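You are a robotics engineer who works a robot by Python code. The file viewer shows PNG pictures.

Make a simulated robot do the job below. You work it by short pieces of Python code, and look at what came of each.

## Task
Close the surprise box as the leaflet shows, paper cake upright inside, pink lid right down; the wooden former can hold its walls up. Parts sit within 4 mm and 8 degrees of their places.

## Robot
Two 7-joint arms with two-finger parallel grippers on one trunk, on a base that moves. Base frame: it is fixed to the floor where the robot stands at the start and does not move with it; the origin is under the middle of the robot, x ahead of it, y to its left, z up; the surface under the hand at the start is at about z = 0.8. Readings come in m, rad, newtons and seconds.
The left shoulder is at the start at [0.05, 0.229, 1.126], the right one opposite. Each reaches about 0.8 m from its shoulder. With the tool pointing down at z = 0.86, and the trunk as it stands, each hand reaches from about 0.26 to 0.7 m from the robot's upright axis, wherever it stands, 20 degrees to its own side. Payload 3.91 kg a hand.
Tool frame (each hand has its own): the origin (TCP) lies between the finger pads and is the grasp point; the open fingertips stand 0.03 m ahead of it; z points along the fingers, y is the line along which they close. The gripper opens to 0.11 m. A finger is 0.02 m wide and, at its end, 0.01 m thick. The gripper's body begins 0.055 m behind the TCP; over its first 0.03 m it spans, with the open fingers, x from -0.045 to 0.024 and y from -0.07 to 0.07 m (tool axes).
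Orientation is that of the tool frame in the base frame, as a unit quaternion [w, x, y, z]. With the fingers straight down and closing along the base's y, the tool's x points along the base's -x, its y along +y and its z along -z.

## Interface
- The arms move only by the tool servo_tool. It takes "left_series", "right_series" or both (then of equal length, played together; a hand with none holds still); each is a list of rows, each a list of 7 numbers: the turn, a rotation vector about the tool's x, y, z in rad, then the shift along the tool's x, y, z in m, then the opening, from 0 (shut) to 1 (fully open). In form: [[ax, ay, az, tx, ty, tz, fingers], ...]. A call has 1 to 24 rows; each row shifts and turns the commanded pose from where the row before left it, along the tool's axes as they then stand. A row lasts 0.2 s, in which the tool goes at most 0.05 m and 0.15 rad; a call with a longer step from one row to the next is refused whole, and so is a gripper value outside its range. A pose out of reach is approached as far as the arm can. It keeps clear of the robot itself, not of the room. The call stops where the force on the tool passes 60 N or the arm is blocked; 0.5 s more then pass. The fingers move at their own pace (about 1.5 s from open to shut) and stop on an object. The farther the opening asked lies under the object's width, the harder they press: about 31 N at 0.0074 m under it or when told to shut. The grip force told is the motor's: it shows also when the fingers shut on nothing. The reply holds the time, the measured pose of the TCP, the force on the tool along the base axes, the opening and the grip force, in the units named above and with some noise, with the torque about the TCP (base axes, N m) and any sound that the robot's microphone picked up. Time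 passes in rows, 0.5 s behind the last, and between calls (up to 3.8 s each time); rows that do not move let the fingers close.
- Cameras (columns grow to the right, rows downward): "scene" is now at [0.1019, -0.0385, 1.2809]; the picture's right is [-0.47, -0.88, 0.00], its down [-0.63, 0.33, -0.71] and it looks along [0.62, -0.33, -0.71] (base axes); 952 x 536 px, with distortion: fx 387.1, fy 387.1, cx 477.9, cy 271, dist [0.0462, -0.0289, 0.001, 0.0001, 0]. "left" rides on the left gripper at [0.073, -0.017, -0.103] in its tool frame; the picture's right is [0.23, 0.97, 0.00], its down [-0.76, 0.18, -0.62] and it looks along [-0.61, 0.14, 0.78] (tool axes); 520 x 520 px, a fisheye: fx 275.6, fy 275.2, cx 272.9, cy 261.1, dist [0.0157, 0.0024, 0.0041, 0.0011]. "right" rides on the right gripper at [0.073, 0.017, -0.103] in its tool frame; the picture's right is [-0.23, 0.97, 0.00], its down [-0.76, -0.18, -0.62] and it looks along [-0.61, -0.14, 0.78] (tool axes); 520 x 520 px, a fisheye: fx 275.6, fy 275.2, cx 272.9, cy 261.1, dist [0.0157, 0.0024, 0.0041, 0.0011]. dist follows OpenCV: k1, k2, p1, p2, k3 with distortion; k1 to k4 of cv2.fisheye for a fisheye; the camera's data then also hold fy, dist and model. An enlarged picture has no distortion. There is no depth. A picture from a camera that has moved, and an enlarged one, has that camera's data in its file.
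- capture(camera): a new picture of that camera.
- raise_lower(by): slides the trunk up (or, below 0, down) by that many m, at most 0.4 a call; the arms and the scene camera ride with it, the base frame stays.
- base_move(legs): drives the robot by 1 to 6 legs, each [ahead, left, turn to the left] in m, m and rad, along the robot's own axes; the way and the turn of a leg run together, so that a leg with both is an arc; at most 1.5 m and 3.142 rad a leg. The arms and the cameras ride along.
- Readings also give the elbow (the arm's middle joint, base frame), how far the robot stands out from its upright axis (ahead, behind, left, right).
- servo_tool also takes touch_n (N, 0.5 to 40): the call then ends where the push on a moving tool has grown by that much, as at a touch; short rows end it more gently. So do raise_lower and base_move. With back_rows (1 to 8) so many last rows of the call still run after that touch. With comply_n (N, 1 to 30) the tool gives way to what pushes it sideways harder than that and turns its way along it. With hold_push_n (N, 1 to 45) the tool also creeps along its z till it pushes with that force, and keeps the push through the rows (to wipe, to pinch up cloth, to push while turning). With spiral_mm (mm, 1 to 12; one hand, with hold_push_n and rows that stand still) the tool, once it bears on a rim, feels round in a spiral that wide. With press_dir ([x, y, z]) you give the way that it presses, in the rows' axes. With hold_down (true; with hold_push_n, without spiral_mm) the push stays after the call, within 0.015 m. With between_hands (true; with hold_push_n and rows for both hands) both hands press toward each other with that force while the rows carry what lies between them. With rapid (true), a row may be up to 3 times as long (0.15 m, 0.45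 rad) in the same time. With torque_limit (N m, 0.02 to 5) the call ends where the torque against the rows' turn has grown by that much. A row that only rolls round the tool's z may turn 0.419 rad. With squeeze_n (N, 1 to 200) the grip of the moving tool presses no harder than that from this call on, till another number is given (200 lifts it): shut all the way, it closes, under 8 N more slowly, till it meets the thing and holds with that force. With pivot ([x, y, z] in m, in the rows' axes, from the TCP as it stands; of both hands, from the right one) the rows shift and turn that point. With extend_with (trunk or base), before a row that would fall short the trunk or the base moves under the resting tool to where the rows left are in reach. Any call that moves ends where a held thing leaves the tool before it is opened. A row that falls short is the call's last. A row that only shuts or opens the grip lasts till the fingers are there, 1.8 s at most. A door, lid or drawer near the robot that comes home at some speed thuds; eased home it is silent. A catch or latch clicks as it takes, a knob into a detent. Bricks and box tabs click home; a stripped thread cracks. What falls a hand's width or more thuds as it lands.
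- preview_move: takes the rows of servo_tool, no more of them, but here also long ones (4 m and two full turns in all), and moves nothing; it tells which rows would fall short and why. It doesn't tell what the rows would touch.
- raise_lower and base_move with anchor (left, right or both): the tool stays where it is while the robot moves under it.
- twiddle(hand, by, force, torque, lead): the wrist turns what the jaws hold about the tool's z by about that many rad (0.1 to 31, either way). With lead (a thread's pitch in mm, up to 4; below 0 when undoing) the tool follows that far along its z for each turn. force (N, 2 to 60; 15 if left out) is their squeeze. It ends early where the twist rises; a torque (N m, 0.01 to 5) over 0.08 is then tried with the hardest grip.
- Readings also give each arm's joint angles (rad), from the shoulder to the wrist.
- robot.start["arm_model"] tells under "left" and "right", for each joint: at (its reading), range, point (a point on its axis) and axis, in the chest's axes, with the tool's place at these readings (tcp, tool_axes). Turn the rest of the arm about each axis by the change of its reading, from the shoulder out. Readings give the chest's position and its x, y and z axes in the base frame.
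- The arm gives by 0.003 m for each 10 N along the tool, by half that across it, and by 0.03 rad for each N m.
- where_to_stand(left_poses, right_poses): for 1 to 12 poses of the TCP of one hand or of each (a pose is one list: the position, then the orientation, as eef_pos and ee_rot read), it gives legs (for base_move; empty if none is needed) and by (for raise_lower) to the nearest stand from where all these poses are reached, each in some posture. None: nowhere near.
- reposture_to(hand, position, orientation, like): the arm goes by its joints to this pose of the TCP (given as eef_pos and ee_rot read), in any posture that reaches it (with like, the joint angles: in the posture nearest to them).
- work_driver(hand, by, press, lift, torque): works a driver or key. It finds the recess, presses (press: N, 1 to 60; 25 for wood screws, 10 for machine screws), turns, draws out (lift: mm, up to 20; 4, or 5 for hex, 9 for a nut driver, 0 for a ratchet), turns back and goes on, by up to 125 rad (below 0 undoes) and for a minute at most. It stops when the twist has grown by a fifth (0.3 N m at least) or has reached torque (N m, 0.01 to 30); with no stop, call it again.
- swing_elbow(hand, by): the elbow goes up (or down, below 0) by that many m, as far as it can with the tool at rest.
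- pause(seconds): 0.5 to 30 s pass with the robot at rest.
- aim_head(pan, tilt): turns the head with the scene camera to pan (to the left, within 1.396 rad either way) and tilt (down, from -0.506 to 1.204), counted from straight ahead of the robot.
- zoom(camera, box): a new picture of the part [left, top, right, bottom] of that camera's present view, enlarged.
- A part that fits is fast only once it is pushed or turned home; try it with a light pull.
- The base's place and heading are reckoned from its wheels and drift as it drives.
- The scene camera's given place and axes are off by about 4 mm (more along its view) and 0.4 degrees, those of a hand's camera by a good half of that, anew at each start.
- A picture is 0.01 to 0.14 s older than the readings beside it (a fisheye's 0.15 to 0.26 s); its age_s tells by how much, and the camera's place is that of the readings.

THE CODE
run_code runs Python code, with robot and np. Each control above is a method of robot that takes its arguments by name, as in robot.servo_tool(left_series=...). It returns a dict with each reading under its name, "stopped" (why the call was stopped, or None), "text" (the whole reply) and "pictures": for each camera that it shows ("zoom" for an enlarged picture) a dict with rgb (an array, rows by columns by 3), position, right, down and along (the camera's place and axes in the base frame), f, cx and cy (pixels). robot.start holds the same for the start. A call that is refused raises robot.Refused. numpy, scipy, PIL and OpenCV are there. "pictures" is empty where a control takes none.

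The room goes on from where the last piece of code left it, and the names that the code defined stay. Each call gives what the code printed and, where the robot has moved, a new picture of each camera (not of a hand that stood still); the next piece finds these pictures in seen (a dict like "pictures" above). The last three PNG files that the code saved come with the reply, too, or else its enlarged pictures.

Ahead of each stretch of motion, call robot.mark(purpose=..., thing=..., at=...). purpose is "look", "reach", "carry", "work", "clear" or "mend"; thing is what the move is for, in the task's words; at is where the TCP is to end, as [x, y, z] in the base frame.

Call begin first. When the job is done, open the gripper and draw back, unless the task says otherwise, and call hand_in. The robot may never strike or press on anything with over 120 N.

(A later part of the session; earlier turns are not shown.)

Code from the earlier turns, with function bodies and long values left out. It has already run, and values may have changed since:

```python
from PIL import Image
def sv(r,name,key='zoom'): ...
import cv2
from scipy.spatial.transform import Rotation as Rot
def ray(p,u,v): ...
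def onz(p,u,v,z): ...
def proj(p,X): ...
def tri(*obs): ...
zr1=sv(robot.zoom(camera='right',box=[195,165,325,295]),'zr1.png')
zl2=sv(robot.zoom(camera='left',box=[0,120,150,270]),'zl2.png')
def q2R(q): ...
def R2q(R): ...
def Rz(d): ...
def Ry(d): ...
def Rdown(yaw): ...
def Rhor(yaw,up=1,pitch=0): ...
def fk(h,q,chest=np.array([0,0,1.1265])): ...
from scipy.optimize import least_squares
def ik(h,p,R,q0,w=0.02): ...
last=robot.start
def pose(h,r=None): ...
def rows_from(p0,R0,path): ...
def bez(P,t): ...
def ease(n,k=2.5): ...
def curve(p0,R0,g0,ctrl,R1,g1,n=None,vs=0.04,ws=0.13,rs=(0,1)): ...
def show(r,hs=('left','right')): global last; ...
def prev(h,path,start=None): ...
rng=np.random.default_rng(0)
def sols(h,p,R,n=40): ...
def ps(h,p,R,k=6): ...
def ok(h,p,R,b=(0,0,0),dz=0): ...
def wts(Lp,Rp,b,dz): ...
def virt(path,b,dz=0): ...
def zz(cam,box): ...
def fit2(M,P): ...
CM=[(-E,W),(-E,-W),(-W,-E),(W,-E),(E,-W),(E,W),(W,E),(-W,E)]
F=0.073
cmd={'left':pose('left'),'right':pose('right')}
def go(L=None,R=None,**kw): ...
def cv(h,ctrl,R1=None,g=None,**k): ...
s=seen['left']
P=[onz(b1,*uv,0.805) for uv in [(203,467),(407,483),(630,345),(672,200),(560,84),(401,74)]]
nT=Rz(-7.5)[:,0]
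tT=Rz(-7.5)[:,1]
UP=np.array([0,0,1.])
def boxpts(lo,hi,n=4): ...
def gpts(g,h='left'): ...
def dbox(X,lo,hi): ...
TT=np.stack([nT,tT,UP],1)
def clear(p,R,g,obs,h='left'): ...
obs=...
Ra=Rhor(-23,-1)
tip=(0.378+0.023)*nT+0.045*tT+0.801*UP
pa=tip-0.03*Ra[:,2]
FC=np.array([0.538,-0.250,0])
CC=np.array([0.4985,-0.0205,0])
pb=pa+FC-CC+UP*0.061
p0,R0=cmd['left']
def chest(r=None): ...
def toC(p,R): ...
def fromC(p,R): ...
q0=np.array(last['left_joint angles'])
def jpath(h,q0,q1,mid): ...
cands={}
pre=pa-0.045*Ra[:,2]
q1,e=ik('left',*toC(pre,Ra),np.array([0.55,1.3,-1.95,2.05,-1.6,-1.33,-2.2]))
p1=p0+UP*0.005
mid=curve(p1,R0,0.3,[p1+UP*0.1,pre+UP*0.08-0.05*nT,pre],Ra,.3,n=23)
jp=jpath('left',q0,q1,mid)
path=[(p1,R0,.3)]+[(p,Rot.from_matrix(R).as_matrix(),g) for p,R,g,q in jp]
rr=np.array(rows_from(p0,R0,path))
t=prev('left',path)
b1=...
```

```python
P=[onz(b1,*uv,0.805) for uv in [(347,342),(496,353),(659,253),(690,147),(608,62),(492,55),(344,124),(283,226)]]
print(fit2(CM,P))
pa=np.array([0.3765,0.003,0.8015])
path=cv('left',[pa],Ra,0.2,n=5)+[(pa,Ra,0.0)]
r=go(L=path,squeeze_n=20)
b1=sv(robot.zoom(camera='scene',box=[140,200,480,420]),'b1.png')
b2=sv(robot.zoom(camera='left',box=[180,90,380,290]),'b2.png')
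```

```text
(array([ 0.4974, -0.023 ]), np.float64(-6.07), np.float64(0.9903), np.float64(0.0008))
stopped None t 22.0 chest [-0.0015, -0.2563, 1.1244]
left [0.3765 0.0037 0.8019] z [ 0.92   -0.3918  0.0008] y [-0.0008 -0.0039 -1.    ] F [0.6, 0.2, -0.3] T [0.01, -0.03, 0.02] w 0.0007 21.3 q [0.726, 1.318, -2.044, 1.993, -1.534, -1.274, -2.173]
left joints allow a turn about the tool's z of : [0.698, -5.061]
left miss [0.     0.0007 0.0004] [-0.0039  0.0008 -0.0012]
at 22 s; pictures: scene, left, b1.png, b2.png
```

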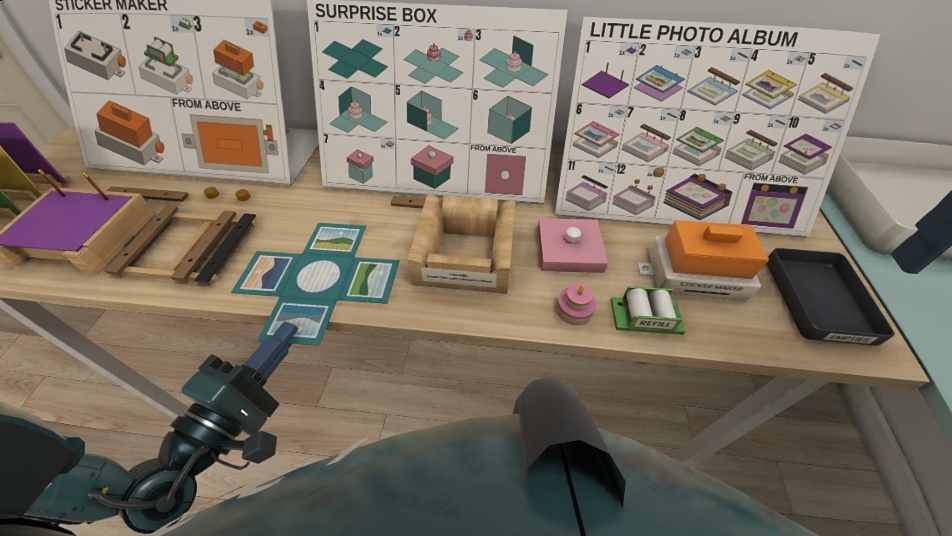

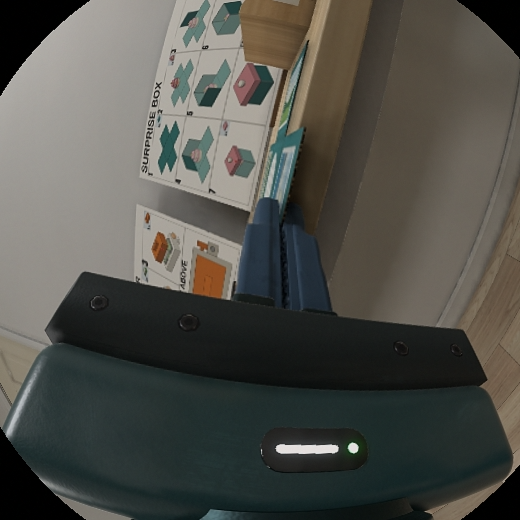

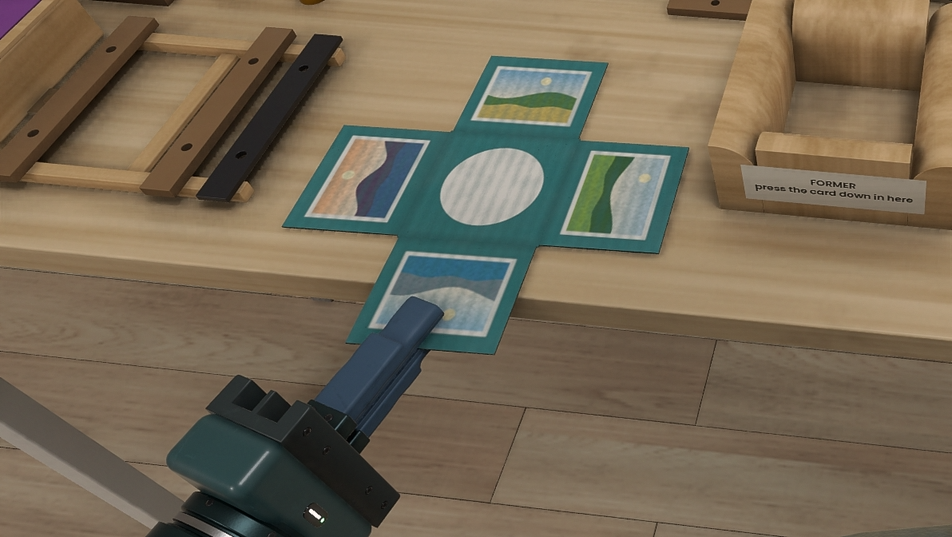

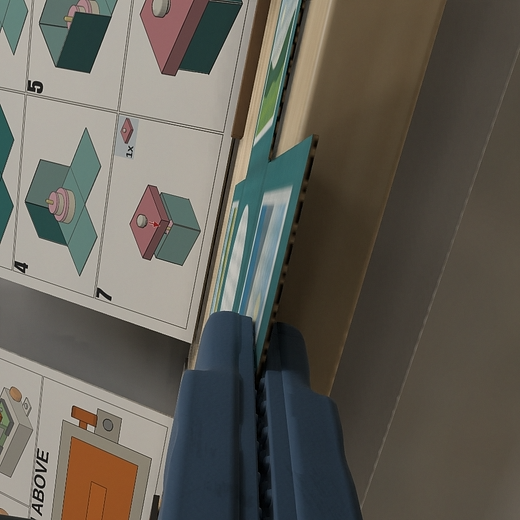

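```python
P=[onz(b1,*uv,0.805) for uv in [(345,342),(494,354),(658,253),(689,147),(607,63),(491,56),(343,125),(282,227)]]
print(fit2(CM,P))
pG,RG=cmd['left']
robot.mark(purpose='carry',thing='surprise box card',at=[0.418,-0.223,0.861])
r=go(L=cv('left',[pa+UP*0.05,pa+UP*0.095+nT*0.015],Ra,vs=0.025))
b1=sv(robot.zoom(camera='scene',box=[140,150,520,400]),'b1.png')
b2=sv(robot.zoom(camera='left',box=[160,30,420,290]),'b2.png')
```

```text
(array([ 0.4969, -0.0223]), np.float64(-6.05), np.float64(0.9883), np.float64(0.0005))
stopped None t 23.6 chest [-0.0015, -0.2564, 1.1244]
left [0.3909 0.0024 0.8967] z [ 0.9212 -0.3889  0.0075] y [ 0.0063 -0.0043 -1.    ] F [-0.1, 0.6, 0.0] T [0.02, 0.0, -0.01] w 0.0007 21.3 q [0.833, 1.58, -1.927, 2.285, -1.468, -1.045, -2.241]
left joints allow a turn about the tool's z of : [0.698, -5.236]
left miss [-0.0005  0.0014  0.0002] [-0.0043 -0.0063  0.0019]
at 24 s; pictures: scene, left, b1.png, b2.png
```

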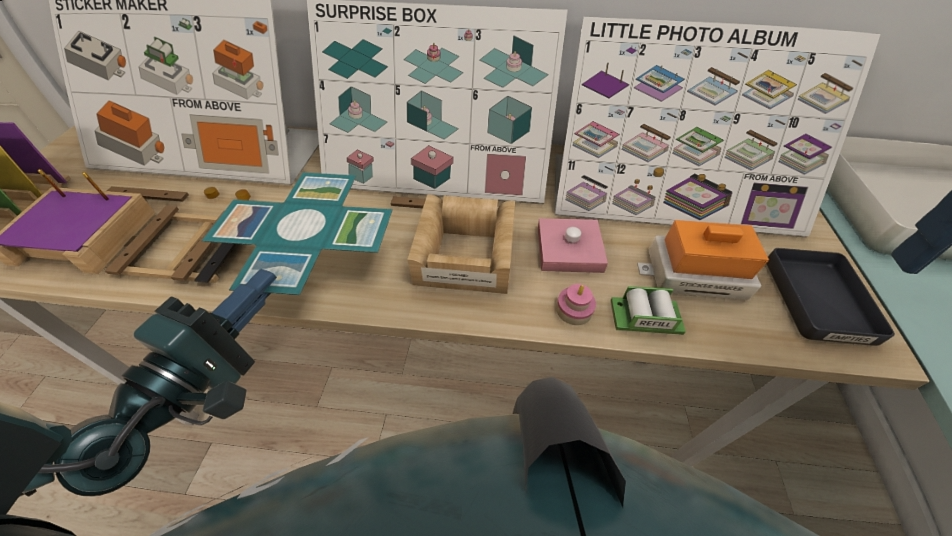

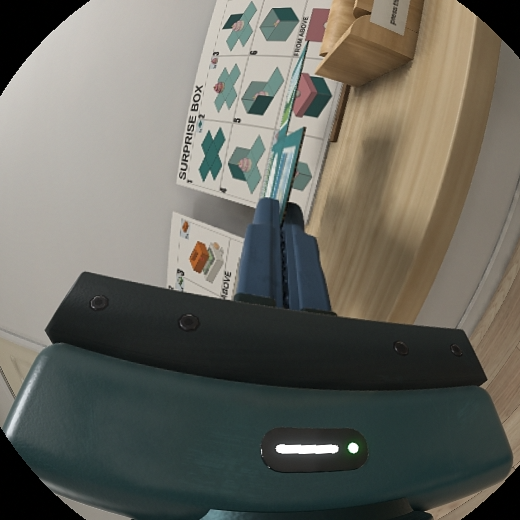

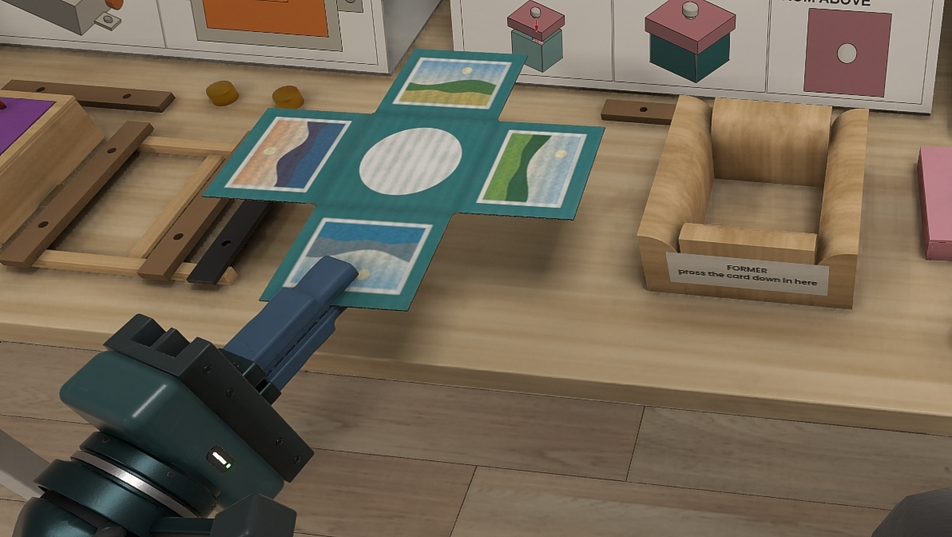

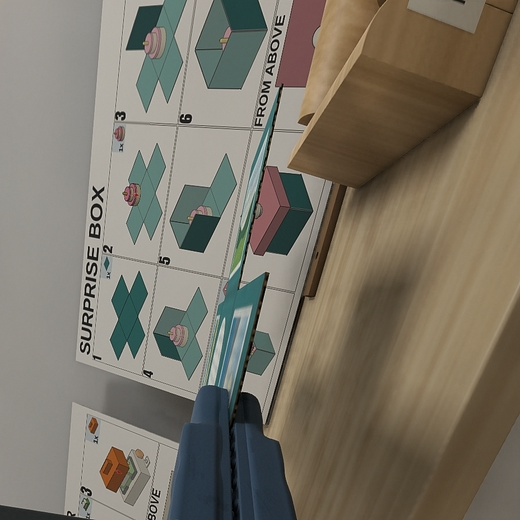

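```python
f0=sv(robot.zoom(camera='scene',box=[360,160,570,320]),'f0.png')
fs=fit2([(-F,F),(-F,-F),(F,-F),(F,F)],[onz(b1,*uv,0.863) for uv in [(637,236),(859,254),(869,109),(679,96)]]);print(fs)
dyaw=fs[1]+6.05
off=Rz(dyaw)@(pG-np.array([0.4969,-0.0223,pG[2]]))
pb=np.r_[fs[0],0.872]+off;Rb=Rz(dyaw)@Ra
path=cv('left',[[0.41,-0.08,0.905],pb+UP*0.035,pb],Rb,vs=0.03)
t=prev('left',path+[(pb-UP*.012,Rb,0),(pb-UP*.012-Rb[:,2]*.045,Rb,0)]);print(pb,t,min(clear(*m,obs[:1]) for m in path),clear(pb-UP*.012,Rb,.3,obs[:1]))
if t.startswith('every'):
    r=go(L=path)
    f1=sv(robot.zoom(camera='scene',box=[360,160,570,320]),'f1.png')
    b2=sv(robot.zoom(camera='left',box=[180,30,440,290]),'b2.png')
```

```text
(array([ 0.5379, -0.2518]), np.float64(-7.37), np.float64(0.9998), np.float64(0.0002))
[ 0.4181 -0.2231  0.872 ] every row is in reach 0.010948822759750676 0.010948822759750676
stopped None t 26.0 chest [-0.0003, -0.2556, 1.1269]
left [ 0.4193 -0.2256  0.869 ] z [ 0.9102 -0.4141 -0.0048] y [-0.0031  0.0048 -1.    ] F [0.1, -0.3, -0.4] T [0.0, 0.02, 0.01] w 0.0007 21.0 q [0.88, 0.759, -1.868, 2.161, -0.948, -1.342, -2.857]
left joints allow a turn about the tool's z of : [0.524, -6.283]
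left miss [ 0.0012 -0.0025 -0.003 ] [ 0.0047  0.0031 -0.0025]
at 26 s; pictures: scene, left, f0.png, f1.png, b2.png
```

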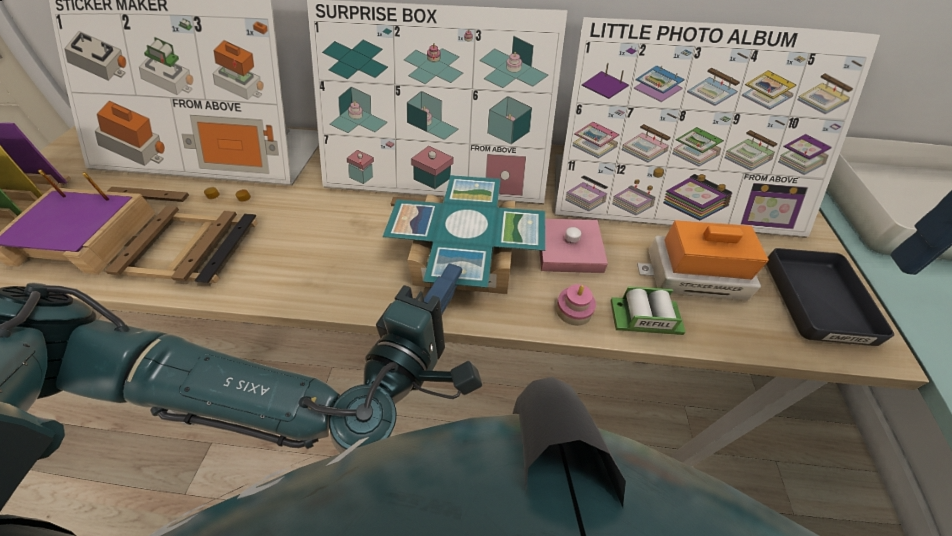

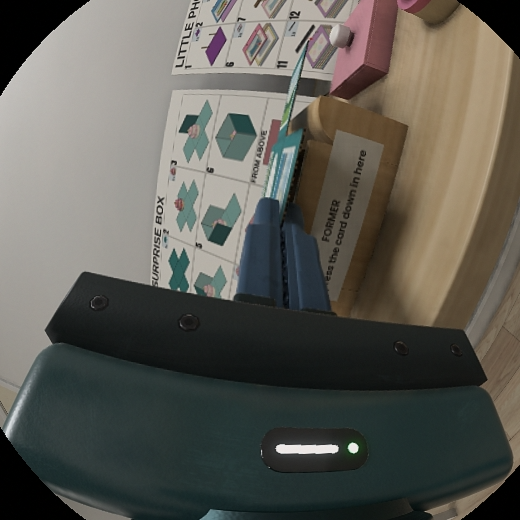

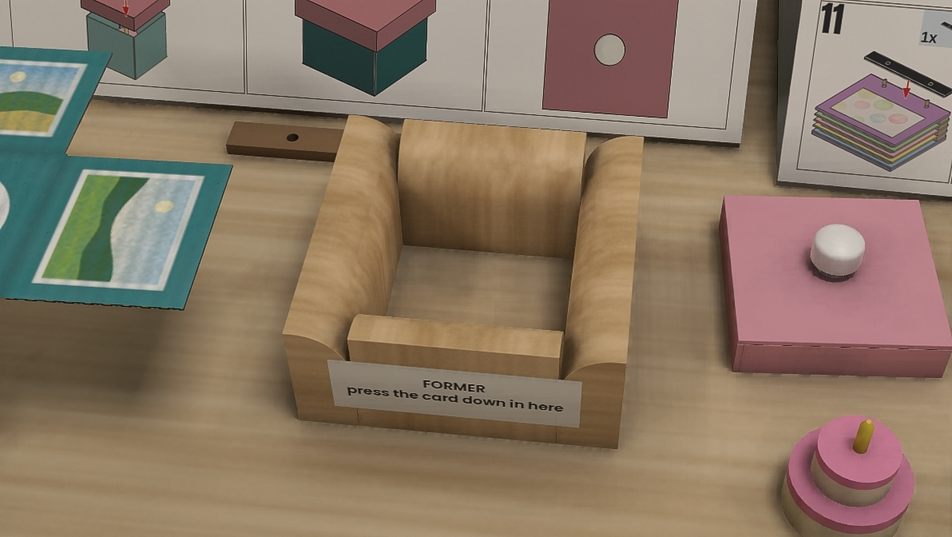

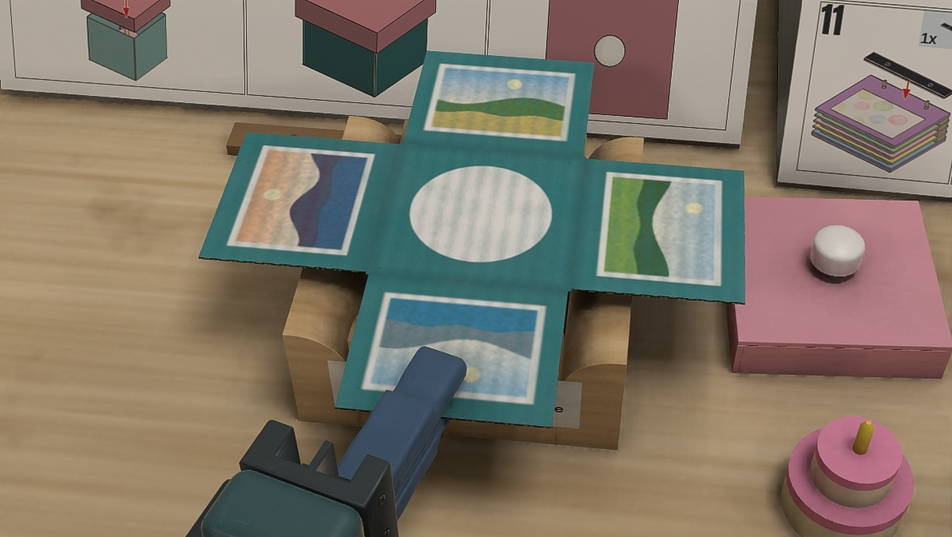

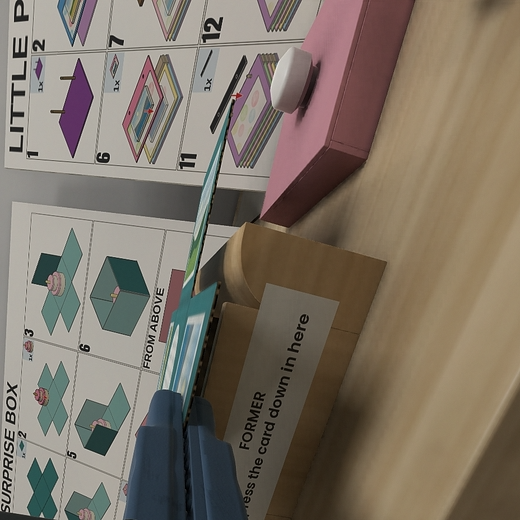

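```python
FM=[(-F,F),(-F,-F),(F,-F),(F,F)]
print('former',fit2(FM,[onz(f1,*uv,0.863) for uv in [(283,335),(628,364),(644,138),(347,116)]]),onz(f1,299,419,.805),onz(f1,619,449,.805))
print('f0',fit2(FM,[onz(f0,*uv,0.863) for uv in [(283,334),(627,363),(644,137),(347,115)]]),fit2([(-F,.045),(-F,-.045),(F,-.045),(F,.045)],[onz(f0,*uv,0.863) for uv in [(349,339),(560,357),(586,133),(404,119)]]))
uv=[(335,407),(553,425),(745,302),(744,171),(594,63),(427,52),(248,134),(199,257)]
for z in (0.868,0.872,0.876):
    print(z,fit2(CM,[onz(f1,*a,z) for a in uv]),fit2([(-.044,.044),(-.044,-.044),(.044,-.044),(.044,.044)],[onz(f1,*a,z) for a in [(367,271),(569,289),(585,158),(401,144)]]))
def res(x):
    X=np.c_[np.array(CM)*0.9895,np.zeros(8)]@Rot.from_rotvec(x[3:]).as_matrix().T+x[:3];return (proj(f1,X)-uv).ravel()
s=least_squares(res,[.538,-.252,.87,0,0,-.13]);print(s.x,np.degrees(s.x[5]),s.fun)
```

```text
former (array([ 0.5383, -0.2516]), np.float64(-7.49), np.float64(1.0023), np.float64(0.0007)) [ 0.4759 -0.1693  0.805 ] [ 0.4556 -0.3144  0.805 ]
f0 (array([ 0.5382, -0.2516]), np.float64(-7.54), np.float64(1.0011), np.float64(0.0006)) (array([ 0.5383, -0.2517]), np.float64(-7.47), np.float64(0.998), np.float64(0.0006))
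0.868 (array([ 0.5435, -0.2541]), np.float64(-7.64), np.float64(0.9918), np.float64(0.0015)) (array([ 0.5441, -0.254 ]), np.float64(-7.97), np.float64(0.9926), np.float64(0.0009))
0.872 (array([ 0.5392, -0.2542]), np.float64(-7.64), np.float64(0.982), np.float64(0.0014)) (array([ 0.5398, -0.254 ]), np.float64(-7.97), np.float64(0.9828), np.float64(0.0009))
0.876 (array([ 0.5349, -0.2543]), np.float64(-7.64), np.float64(0.9722), np.float64(0.0014)) (array([ 0.5355, -0.2541]), np.float64(-7.97), np.float64(0.9731), np.float64(0.0009))
[ 0.5397 -0.2543  0.8717  0.0064  0.0129 -0.1293] -7.405619919844157 [ 0.5716 -0.9971 -0.8072  0.078   0.41    0.3525  0.1526 -0.1118  0.0434
  0.2896  0.1485 -0.3734 -0.8866 -0.2286  0.3501  1.0343]
at 26 s; pictures: none, as the robot has not moved
```

```python
p=cmd['left'][0]+[-0.0017,0.0027,-0.0095]
r=go(L=cv('left',[p],n=4))
f1=sv(robot.zoom(camera='scene',box=[360,160,570,320]),'f1.png')
b2=sv(robot.zoom(camera='left',box=[220,60,380,220]),'b2.png')
```

```text
stopped None t 27.3 chest [-0.0003, -0.2556, 1.1269]
left [ 0.4179 -0.2216  0.8604] z [ 0.9101 -0.4145 -0.0028] y [-0.0011  0.0043 -1.    ] F [0.0, 0.5, 1.1] T [-0.04, -0.03, 0.0] w 0.0007 21.0 q [0.864, 0.759, -1.876, 2.136, -0.974, -1.339, -2.833]
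left joints allow a turn about the tool's z of : [0.524, -6.283]
left miss [0.0003 0.0013 0.0009] [-0.0004 -0.002  -0.0004]
at 27 s; pictures: scene, left, f1.png, b2.png
```

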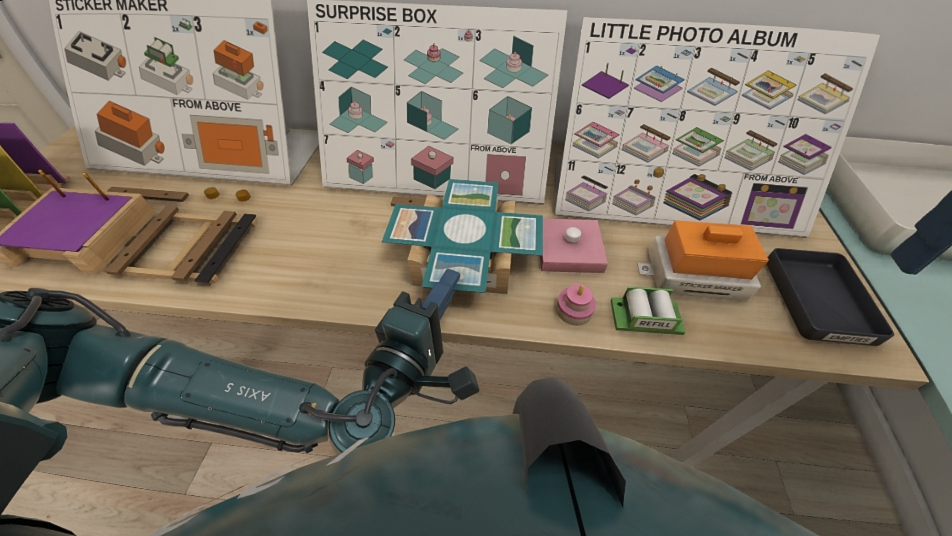

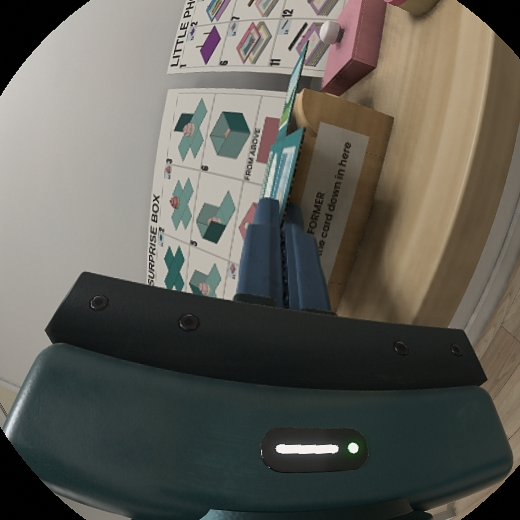

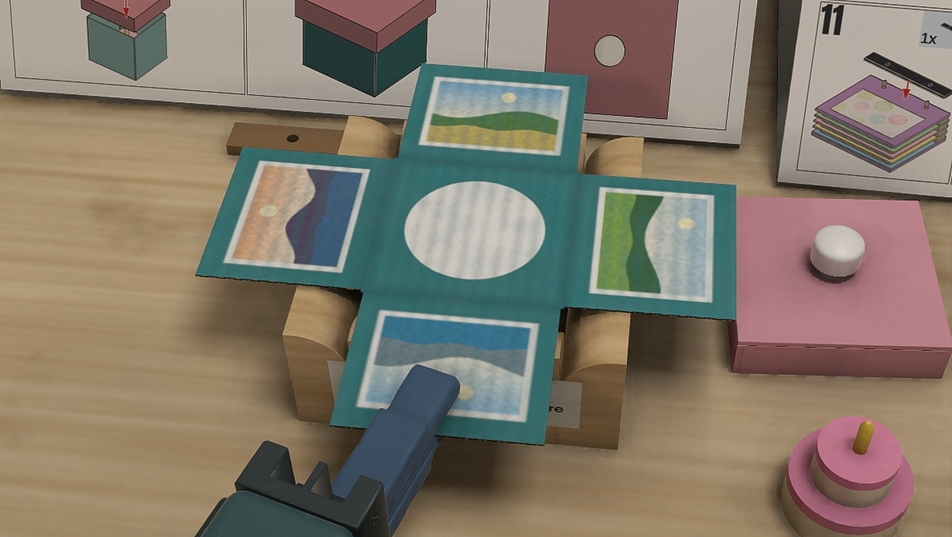

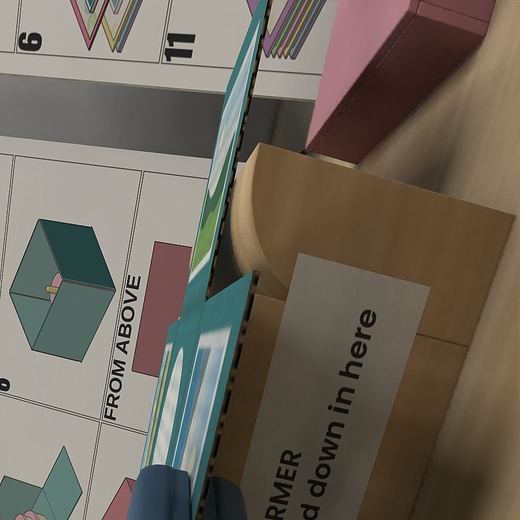

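```python
uv=[(330,425),(544,443),(735,319),(736,185),(588,75),(423,64),(243,148),(195,274)]
fc=fit2(CM,[onz(f1,*a,0.864) for a in uv]);print(fc)
s=least_squares(res,[.538,-.252,.87,0,0,-.13]);print(s.x,np.degrees(s.x[5]))
p,R=cmd['left']
pend=p-R[:,2]*0.055+tT*0.05
path=[(p,R,0.2)]+curve(p,R,.2,[p-R[:,2]*0.055,pend],R,.3,n=6)
t=prev('left',path);print(t,pend)
if np.linalg.norm(fc[0]-[0.5383,-0.2516])<0.002 and t.startswith('every'):
    robot.mark(purpose='clear',thing='surprise box card',at=[float(v) for v in pend])
    r=go(L=path)
    f1=sv(robot.zoom(camera='scene',box=[360,160,570,320]),'f1.png')
```

```text
(array([ 0.538 , -0.2512]), np.float64(-7.63), np.float64(0.9897), np.float64(0.0005))
[ 0.5384 -0.2512  0.8636  0.0041 -0.0022 -0.1309] -7.49884793307283
every row is in reach [ 0.3744 -0.1492  0.8606]
stopped None t 29.2 chest [-0.0021, -0.2562, 1.1266]
left [ 0.373  -0.1489  0.8622] z [ 0.9097 -0.4152 -0.004 ] y [-0.0019  0.0055 -1.    ] F [-0.5, -0.1, 0.8] T [0.02, -0.02, 0.01] w 0.0323 0.0 q [0.815, 1.005, -1.995, 2.276, -1.182, -1.349, -2.733]
left joints allow a turn about the tool's z of : [0.349, -5.76]
left miss [-0.0014  0.0003  0.0016] [ 0.0012  0.0008 -0.0008]
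at 29 s; pictures: scene, left, f1.png
```

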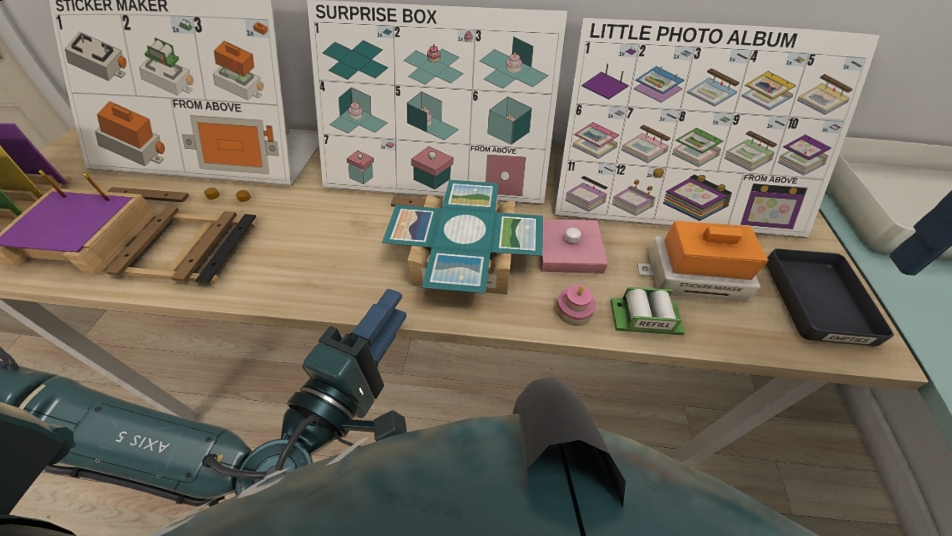

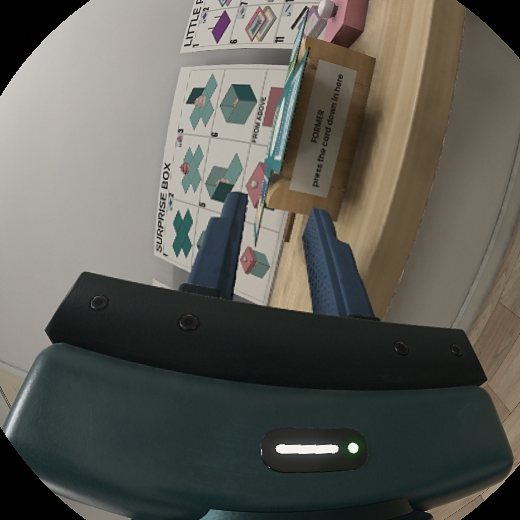

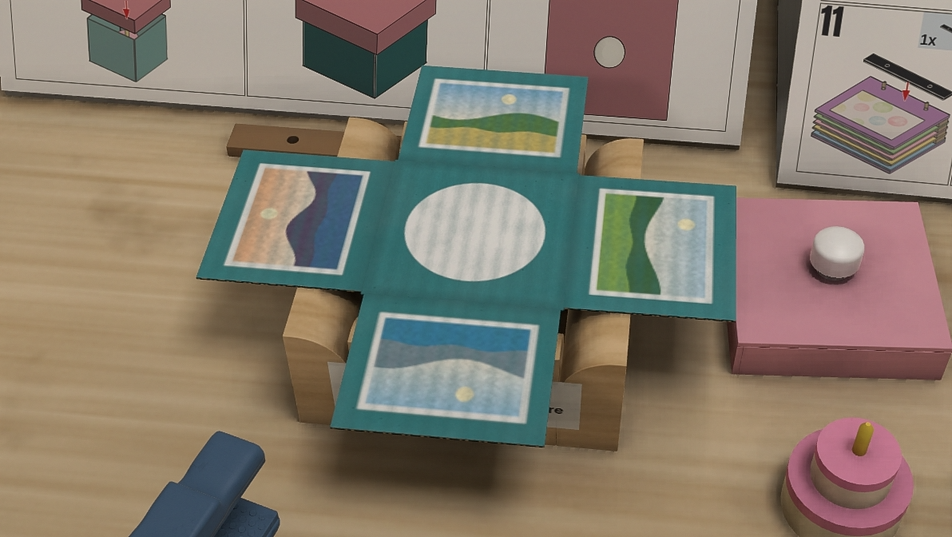

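```python
def circ(c,r,z,n=72):
    a=np.linspace(0,2*np.pi,n+1);return np.c_[c[0]+r*np.cos(a),c[1]+r*np.sin(a),np.full(n+1,z)]
def overlay(p,polys,scale=1,col=(0,255,0)):
    im=cv2.resize(p['rgb'],None,fx=scale,fy=scale,interpolation=cv2.INTER_CUBIC) if scale!=1 else p['rgb'].copy()
    for P in polys:
        uv=(proj(p,P)+.5)*scale-.5;cv2.polylines(im,[np.round(uv*16).astype(np.int32)],False,col,1,cv2.LINE_AA,4)
    return im
def cfit(p,uvs,z):
    P=np.array([onz(p,u,v,z)[:2] for u,v in uvs]);s=least_squares(lambda x:np.linalg.norm(P-x[:2],axis=1)-x[2],[*P.mean(0),.02]);return s.x
print('top',cfit(zr1,[(135,170),(231,168),(183,123),(183,215)],.841),'low',cfit(zr1,[(117,147),(258,145),(188,78)],.823))
print('top',cfit(f1,[(817,452),(903,455),(860,419),(858,488)],.846),'low',cfit(f1,[(787,472),(913,480),(848,527)],.828))
print('candle',tri((zl2,82,189),(zr1,178,196)),tri((zl2,114,186),(zr1,182,175)))
qR0=np.array(last['right_joint angles'])
Rc=Rdown(-7.5);pc=np.array([0.423,-0.409,0.96])
print(prev('right',[(pc,Rc,.5),([0.423,-0.409,0.853],Rc,.5),([0.538,-0.25,0.95],Rc,.5),([0.538,-0.25,0.853],Rc,.5)]))
for seed in ([1.6,0.65,-1.7,1.8,-1.6,1.55,-2.0],[1.3,0.65,-1.2,1.8,-1.6,1.55,-2.0]):
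    qR1,e=ik('right',*toC(pc,Rc),np.array(seed));print(qR1,e)
    for s in np.linspace(0,1,9):
        p,R,pts=fk('right',qR0+(qR1-qR0)*s);p,R=fromC(p,R);print(round(s,2),p,R[:,2],fromC(pts[3],R)[0])
```

```text
top [ 0.4221 -0.4094  0.0178] low [ 0.4212 -0.4093  0.0264]
top [ 0.4214 -0.4085  0.0177] low [ 0.4229 -0.4082  0.0263]
candle (array([ 0.4222, -0.4092,  0.8608]), [0.0003, 0.0003]) (array([ 0.4236, -0.4101,  0.8421]), [0.0002, 0.0002])
right hand would fall short: row 1, 2, 3, 4 (row 1: joint 1, 2 at its end (1 is at the shoulder); short by 0.032 m and 0.0 rad; another posture of the arm reaches the last pose; with extend_with the robot looks for a place from which the rows are in reach)
[ 1.6585  0.5284 -1.6057  1.7719 -1.4949  1.5649 -1.9121] 4.1703604195345736e-05
0.0 [ 0.2838 -0.6419  1.0793] [-0.0008  0.001  -1.    ] [ 0.0116 -0.7694  1.2624]
0.12 [ 0.2805 -0.6736  1.0566] [ 0.0571  0.1387 -0.9887] [-0.0158 -0.7878  1.2095]
0.25 [ 0.2891 -0.6778  1.0233] [ 0.0931  0.279  -0.9558] [-0.0168 -0.798   1.1517]
0.38 [ 0.3115 -0.6546  0.9906] [ 0.0927  0.3992 -0.9122] [ 0.0083 -0.7994  1.0999]
0.5 [ 0.342  -0.6088  0.9674] [ 0.0526  0.4743 -0.8788] [ 0.0548 -0.7916  1.0639]
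0.62 [ 0.3716 -0.5494  0.9565] [-0.0115  0.4811 -0.8766] [ 0.1143 -0.7742  1.0504]
0.75 [ 0.3938 -0.4884  0.9545] [-0.0662  0.4037 -0.9125] [ 0.1763 -0.7473  1.0622]
0.88 [ 0.4088 -0.4383  0.956 ] [-0.0715  0.2387 -0.9685] [ 0.2307 -0.7113  1.0973]
1.0 [ 0.423 -0.409  0.96 ] [ 0.  0. -1.] [ 0.2688 -0.6671  1.1503]
[ 1.4274  0.5064 -1.3189  1.7719 -1.6594  1.773  -1.9134] 8.024501037548442e-05
0.0 [ 0.2838 -0.6419  1.0793] [-0.0008  0.001  -1.    ] [ 0.0116 -0.7694  1.2624]
0.12 [ 0.2794 -0.6765  1.0572] [ 0.0452  0.112  -0.9927] [-0.0136 -0.7882  1.2089]
0.25 [ 0.2849 -0.6861  1.0235] [ 0.0695  0.2281 -0.9712] [-0.0153 -0.7983  1.1506]
0.38 [ 0.3035 -0.6701  0.9885] [ 0.0643  0.3304 -0.9416] [ 0.0066 -0.7991  1.0965]
0.5 [ 0.3318 -0.6319  0.9613] [ 0.0291  0.3967 -0.9175] [ 0.0488 -0.7903  1.0549]
0.62 [ 0.3628 -0.5779  0.9466] [-0.0241  0.4058 -0.9137] [ 0.1047 -0.7719  1.0321]
0.75 [ 0.3897 -0.5169  0.944 ] [-0.0687  0.3425 -0.937 ] [ 0.1662 -0.7439  1.0313]
0.88 [ 0.4092 -0.4579  0.9497] [-0.0701  0.2034 -0.9766] [ 0.2243 -0.7069  1.0523]
1.0 [ 0.423 -0.409  0.96 ] [ 0.  0. -1.] [ 0.2711 -0.6618  1.0915]
at 29 s; pictures: scene
```

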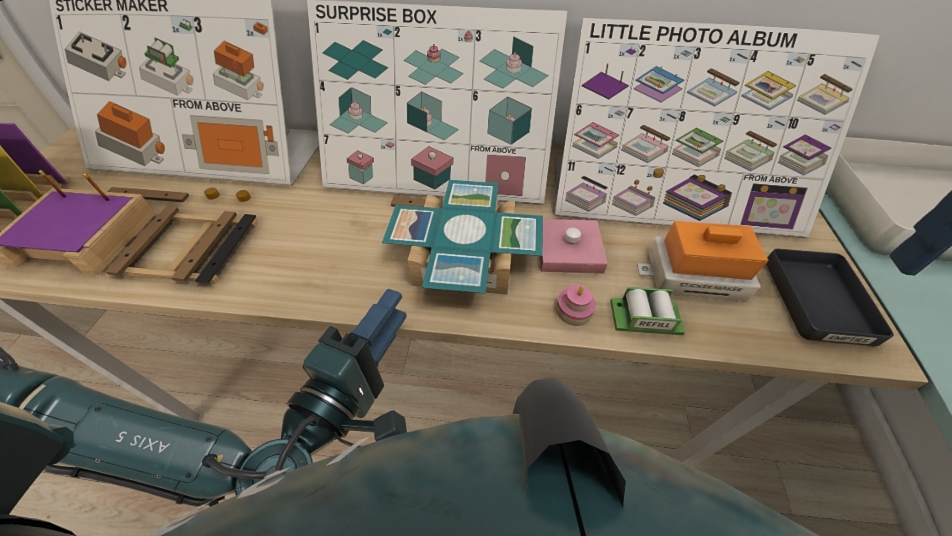

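```python
robot.mark(purpose='reach',thing='paper cake',at=[0.422,-0.409,0.854])
r=robot.reposture_to(hand='right',position=[0.422,-0.409,0.96],orientation=R2q(Rc),like=[1.6585,0.5284,-1.6057,1.7719,-1.4949,1.5649,-1.9121])
show(r);cmd['right']=pose('right');cmd['left']=pose('left')
c1=sv(robot.zoom(camera='right',box=[185,110,325,250]),'c1.png')
```

```text
stopped None t 33.1 chest [-0.0012, -0.2551, 1.129]
left [ 0.3729 -0.1492  0.862 ] z [ 0.9102 -0.4141 -0.0048] y [-0.0031  0.0048 -1.    ] F [-0.1, 0.0, -0.3] T [-0.01, 0.01, -0.03] w 0.0323 0.0 q [0.813, 1.004, -1.995, 2.272, -1.183, -1.351, -2.733]
right [ 0.4222 -0.4081  0.9596] z [-0.0037  0.0043 -1.    ] y [0.1317 0.9913 0.0037] F [0.3, 0.1, 0.1] T [0.0, -0.02, 0.03] w 0.1098 0.1 q [1.625, 0.534, -1.567, 1.778, -1.517, 1.59, -1.909]
at 33 s; pictures: scene, right, c1.png
```

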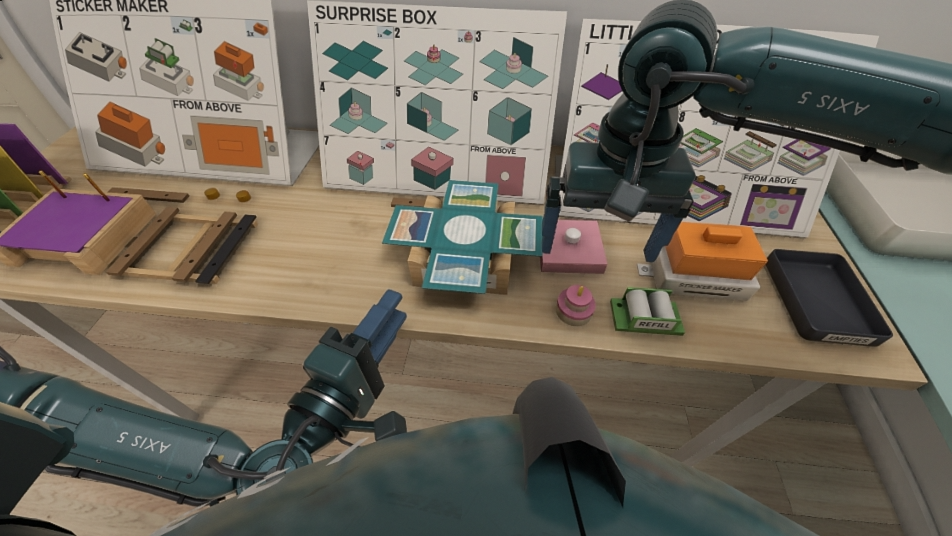

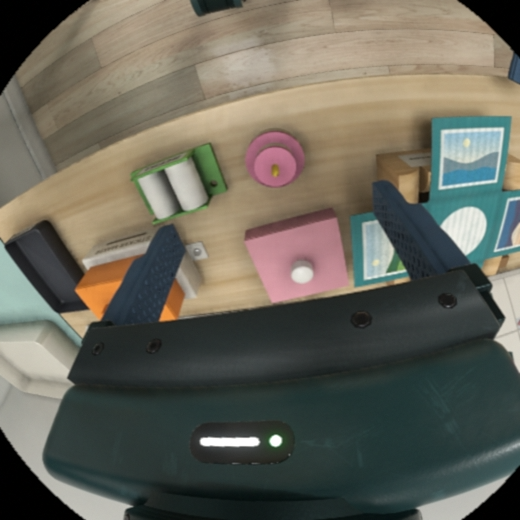

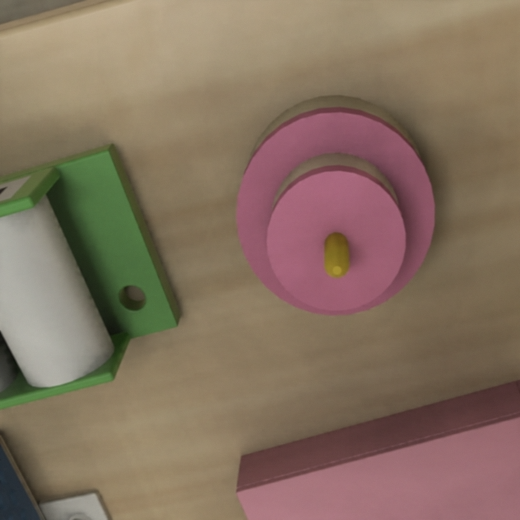

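```python
print('top',cfit(c1,[(267,240),(406,238),(336,171),(336,311)],.841),'low',cfit(c1,[(236,213),(436,211),(336,111),(336,315)],.823),onz(c1,337,272,.859))
c2=zz('scene',[530,265,630,335])
def cake(c,z0): return [circ(c,.025,z0),circ(c,.026,z0+.023),circ(c,.0172,z0+.041),np.array([[*c,z0+.041],[*c,z0+.058]])]
Image.fromarray(overlay(c2,cake([0.4222,-0.4084],0.805))).save('c2.png')
Image.fromarray(np.hstack([overlay(zl2,cake([0.4236,-0.411],0.8005),3)[300:820,200:720],overlay(c1,cake([0.422,-0.409],0.8005))])).save('c3.png')
```

```text
top [ 0.424  -0.408   0.0175] low [ 0.4237 -0.4079  0.0266] [ 0.4243 -0.4082  0.859 ]
at 33 s; pictures: c2.png, c3.png
```

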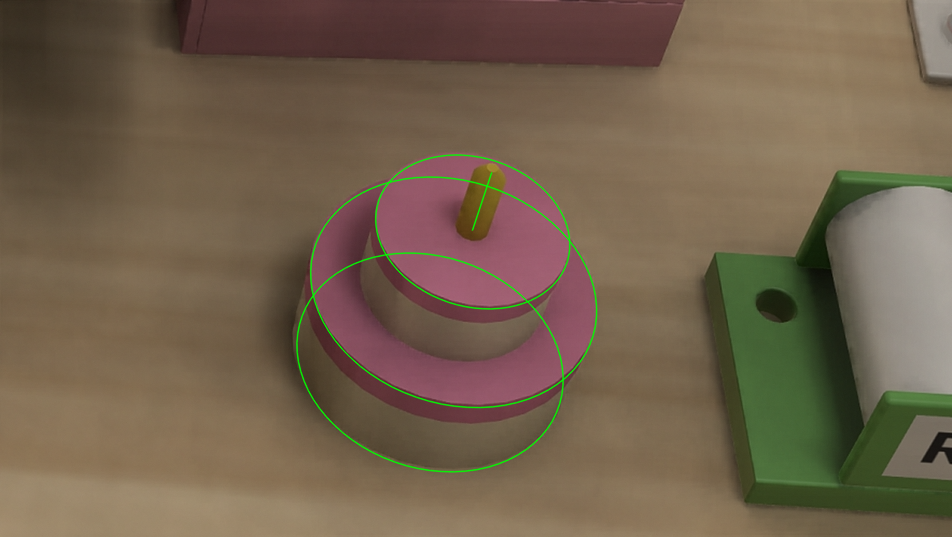

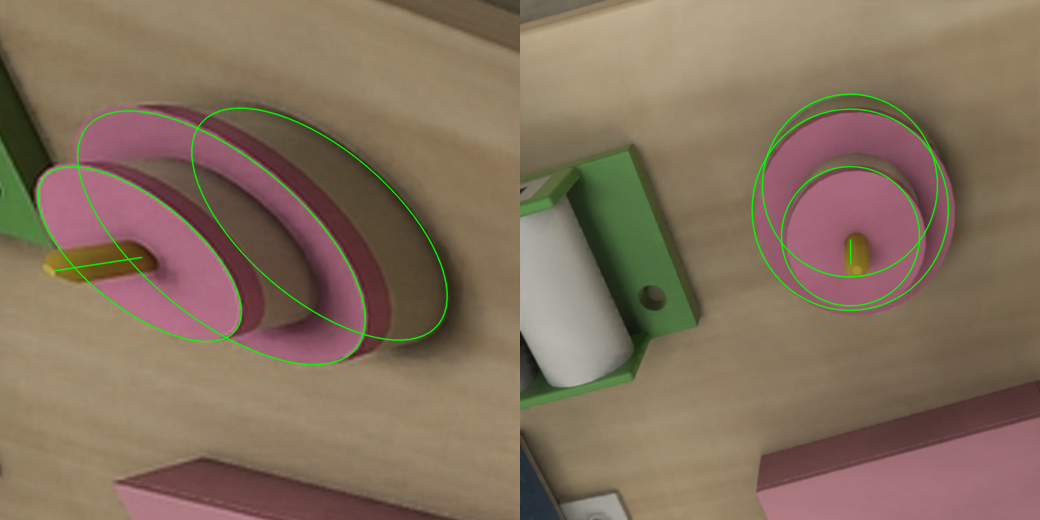

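```python
print(prev('right',[([0.423,-0.409,0.853],Rc,.5),([0.43,-0.40,0.94],Rc,.5),([0.538,-0.25,0.95],Rc,.5),([0.538,-0.25,0.853],Rc,.5),([0.538,-0.25,0.95],Rc,.5),([0.545,-0.423,0.95],Rc,.5),([0.545,-0.423,0.853],Rc,.5)]))
r=go(R=cv('right',[[0.423,-0.408,0.8555]],Rc,0.48,n=7))
c1=sv(robot.zoom(camera='right',box=[185,110,365,290]),'c1.png')
c2=sv(robot.zoom(camera='scene',box=[520,250,640,335]),'c2.png')
```

```text
every row is in reach
stopped None t 34.9 chest [-0.0007, -0.2561, 1.1263]
right [ 0.4216 -0.4096  0.8555] z [ 0.004  -0.0003 -1.    ] y [0.1297 0.9916 0.0003] F [0.3, -0.1, 0.0] T [0.01, 0.01, 0.03] w 0.0528 0.0 q [1.471, 0.522, -1.702, 1.756, -1.696, 1.41, -1.904]
right joints allow a turn about the tool's z of : [4.887, -1.047]
right miss [-0.0014 -0.0016  0.    ] [-0.0003 -0.004   0.0008]
at 35 s; pictures: scene, right, c1.png, c2.png
```

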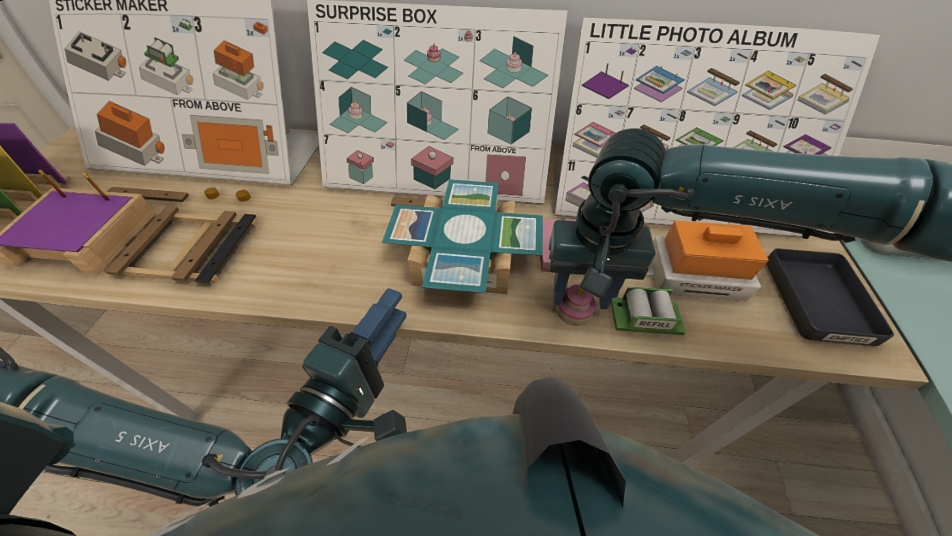

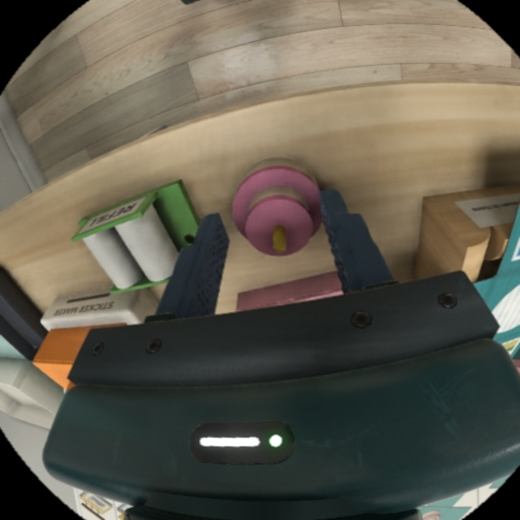

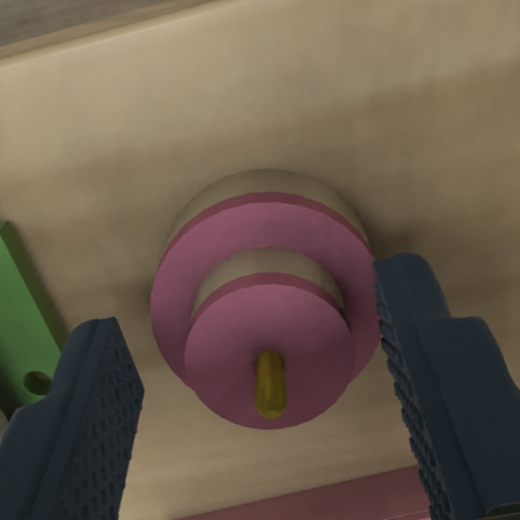

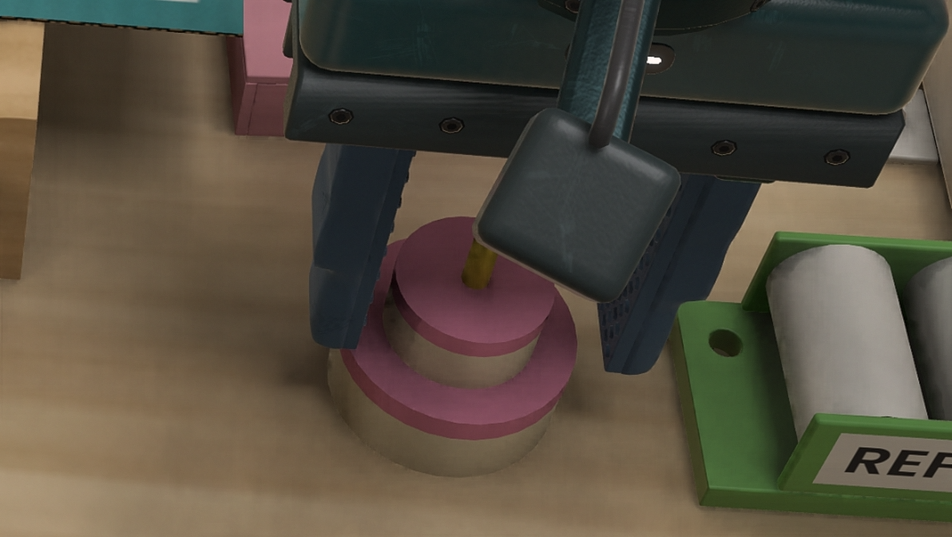

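```python
p,R=cmd['right']
tips=np.array([[.01,-.0264,.03],[-.01,-.0264,.03],[.01,.0264,.03],[-.01,.0264,.03]])@R.T+p
print(proj(c1,tips))
mid=np.mean([onz(c1,u,v,p[2]-.03) for u,v in [(116,318),(143,392),(374,262),(383,340)]],0);print('tip mid seen',mid,'model',tips.mean(0))
ck=cfit(c1,[(185,357),(355,355),(270,285),(270,429)],.8415);print(ck,cfit(c1,[(151,312),(265,203),(352,245),(180,243)],.8235))
d=np.clip(ck[:2]-mid[:2],-.003,.003);print(d)
pg=p+np.r_[d,-0.0005]
r=go(R=[(pg,R,0.42),(pg,R,0.0)],squeeze_n=12)
c1=sv(robot.zoom(camera='right',box=[185,110,365,290]),'c1.png')
```

```text
[[124.0261 318.7018]
 [153.4842 393.5137]
 [369.7351 265.9889]
 [381.0815 348.69  ]]
tip mid seen [ 0.4206 -0.41    0.8255] model [ 0.4217 -0.4096  0.8255]
[ 0.4201 -0.4058  0.0167] [ 0.4192 -0.4066  0.0241]
[-0.0005  0.003 ]
stopped None t 36.4 chest [-0.0008, -0.2561, 1.1263]
right [ 0.4209 -0.4071  0.8553] z [ 0.004  -0.0003 -1.    ] y [0.1277 0.9918 0.0003] F [-0.1, 0.1, 0.0] T [0.01, -0.01, -0.06] w 0.0328 9.5 q [1.47, 0.513, -1.702, 1.752, -1.696, 1.41, -1.901]
right joints allow a turn about the tool's z of : [4.887, -1.047]
right miss [-0.0002 -0.0005  0.0003] [-0.    -0.     0.002]
at 36 s; pictures: scene, right, c1.png
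```

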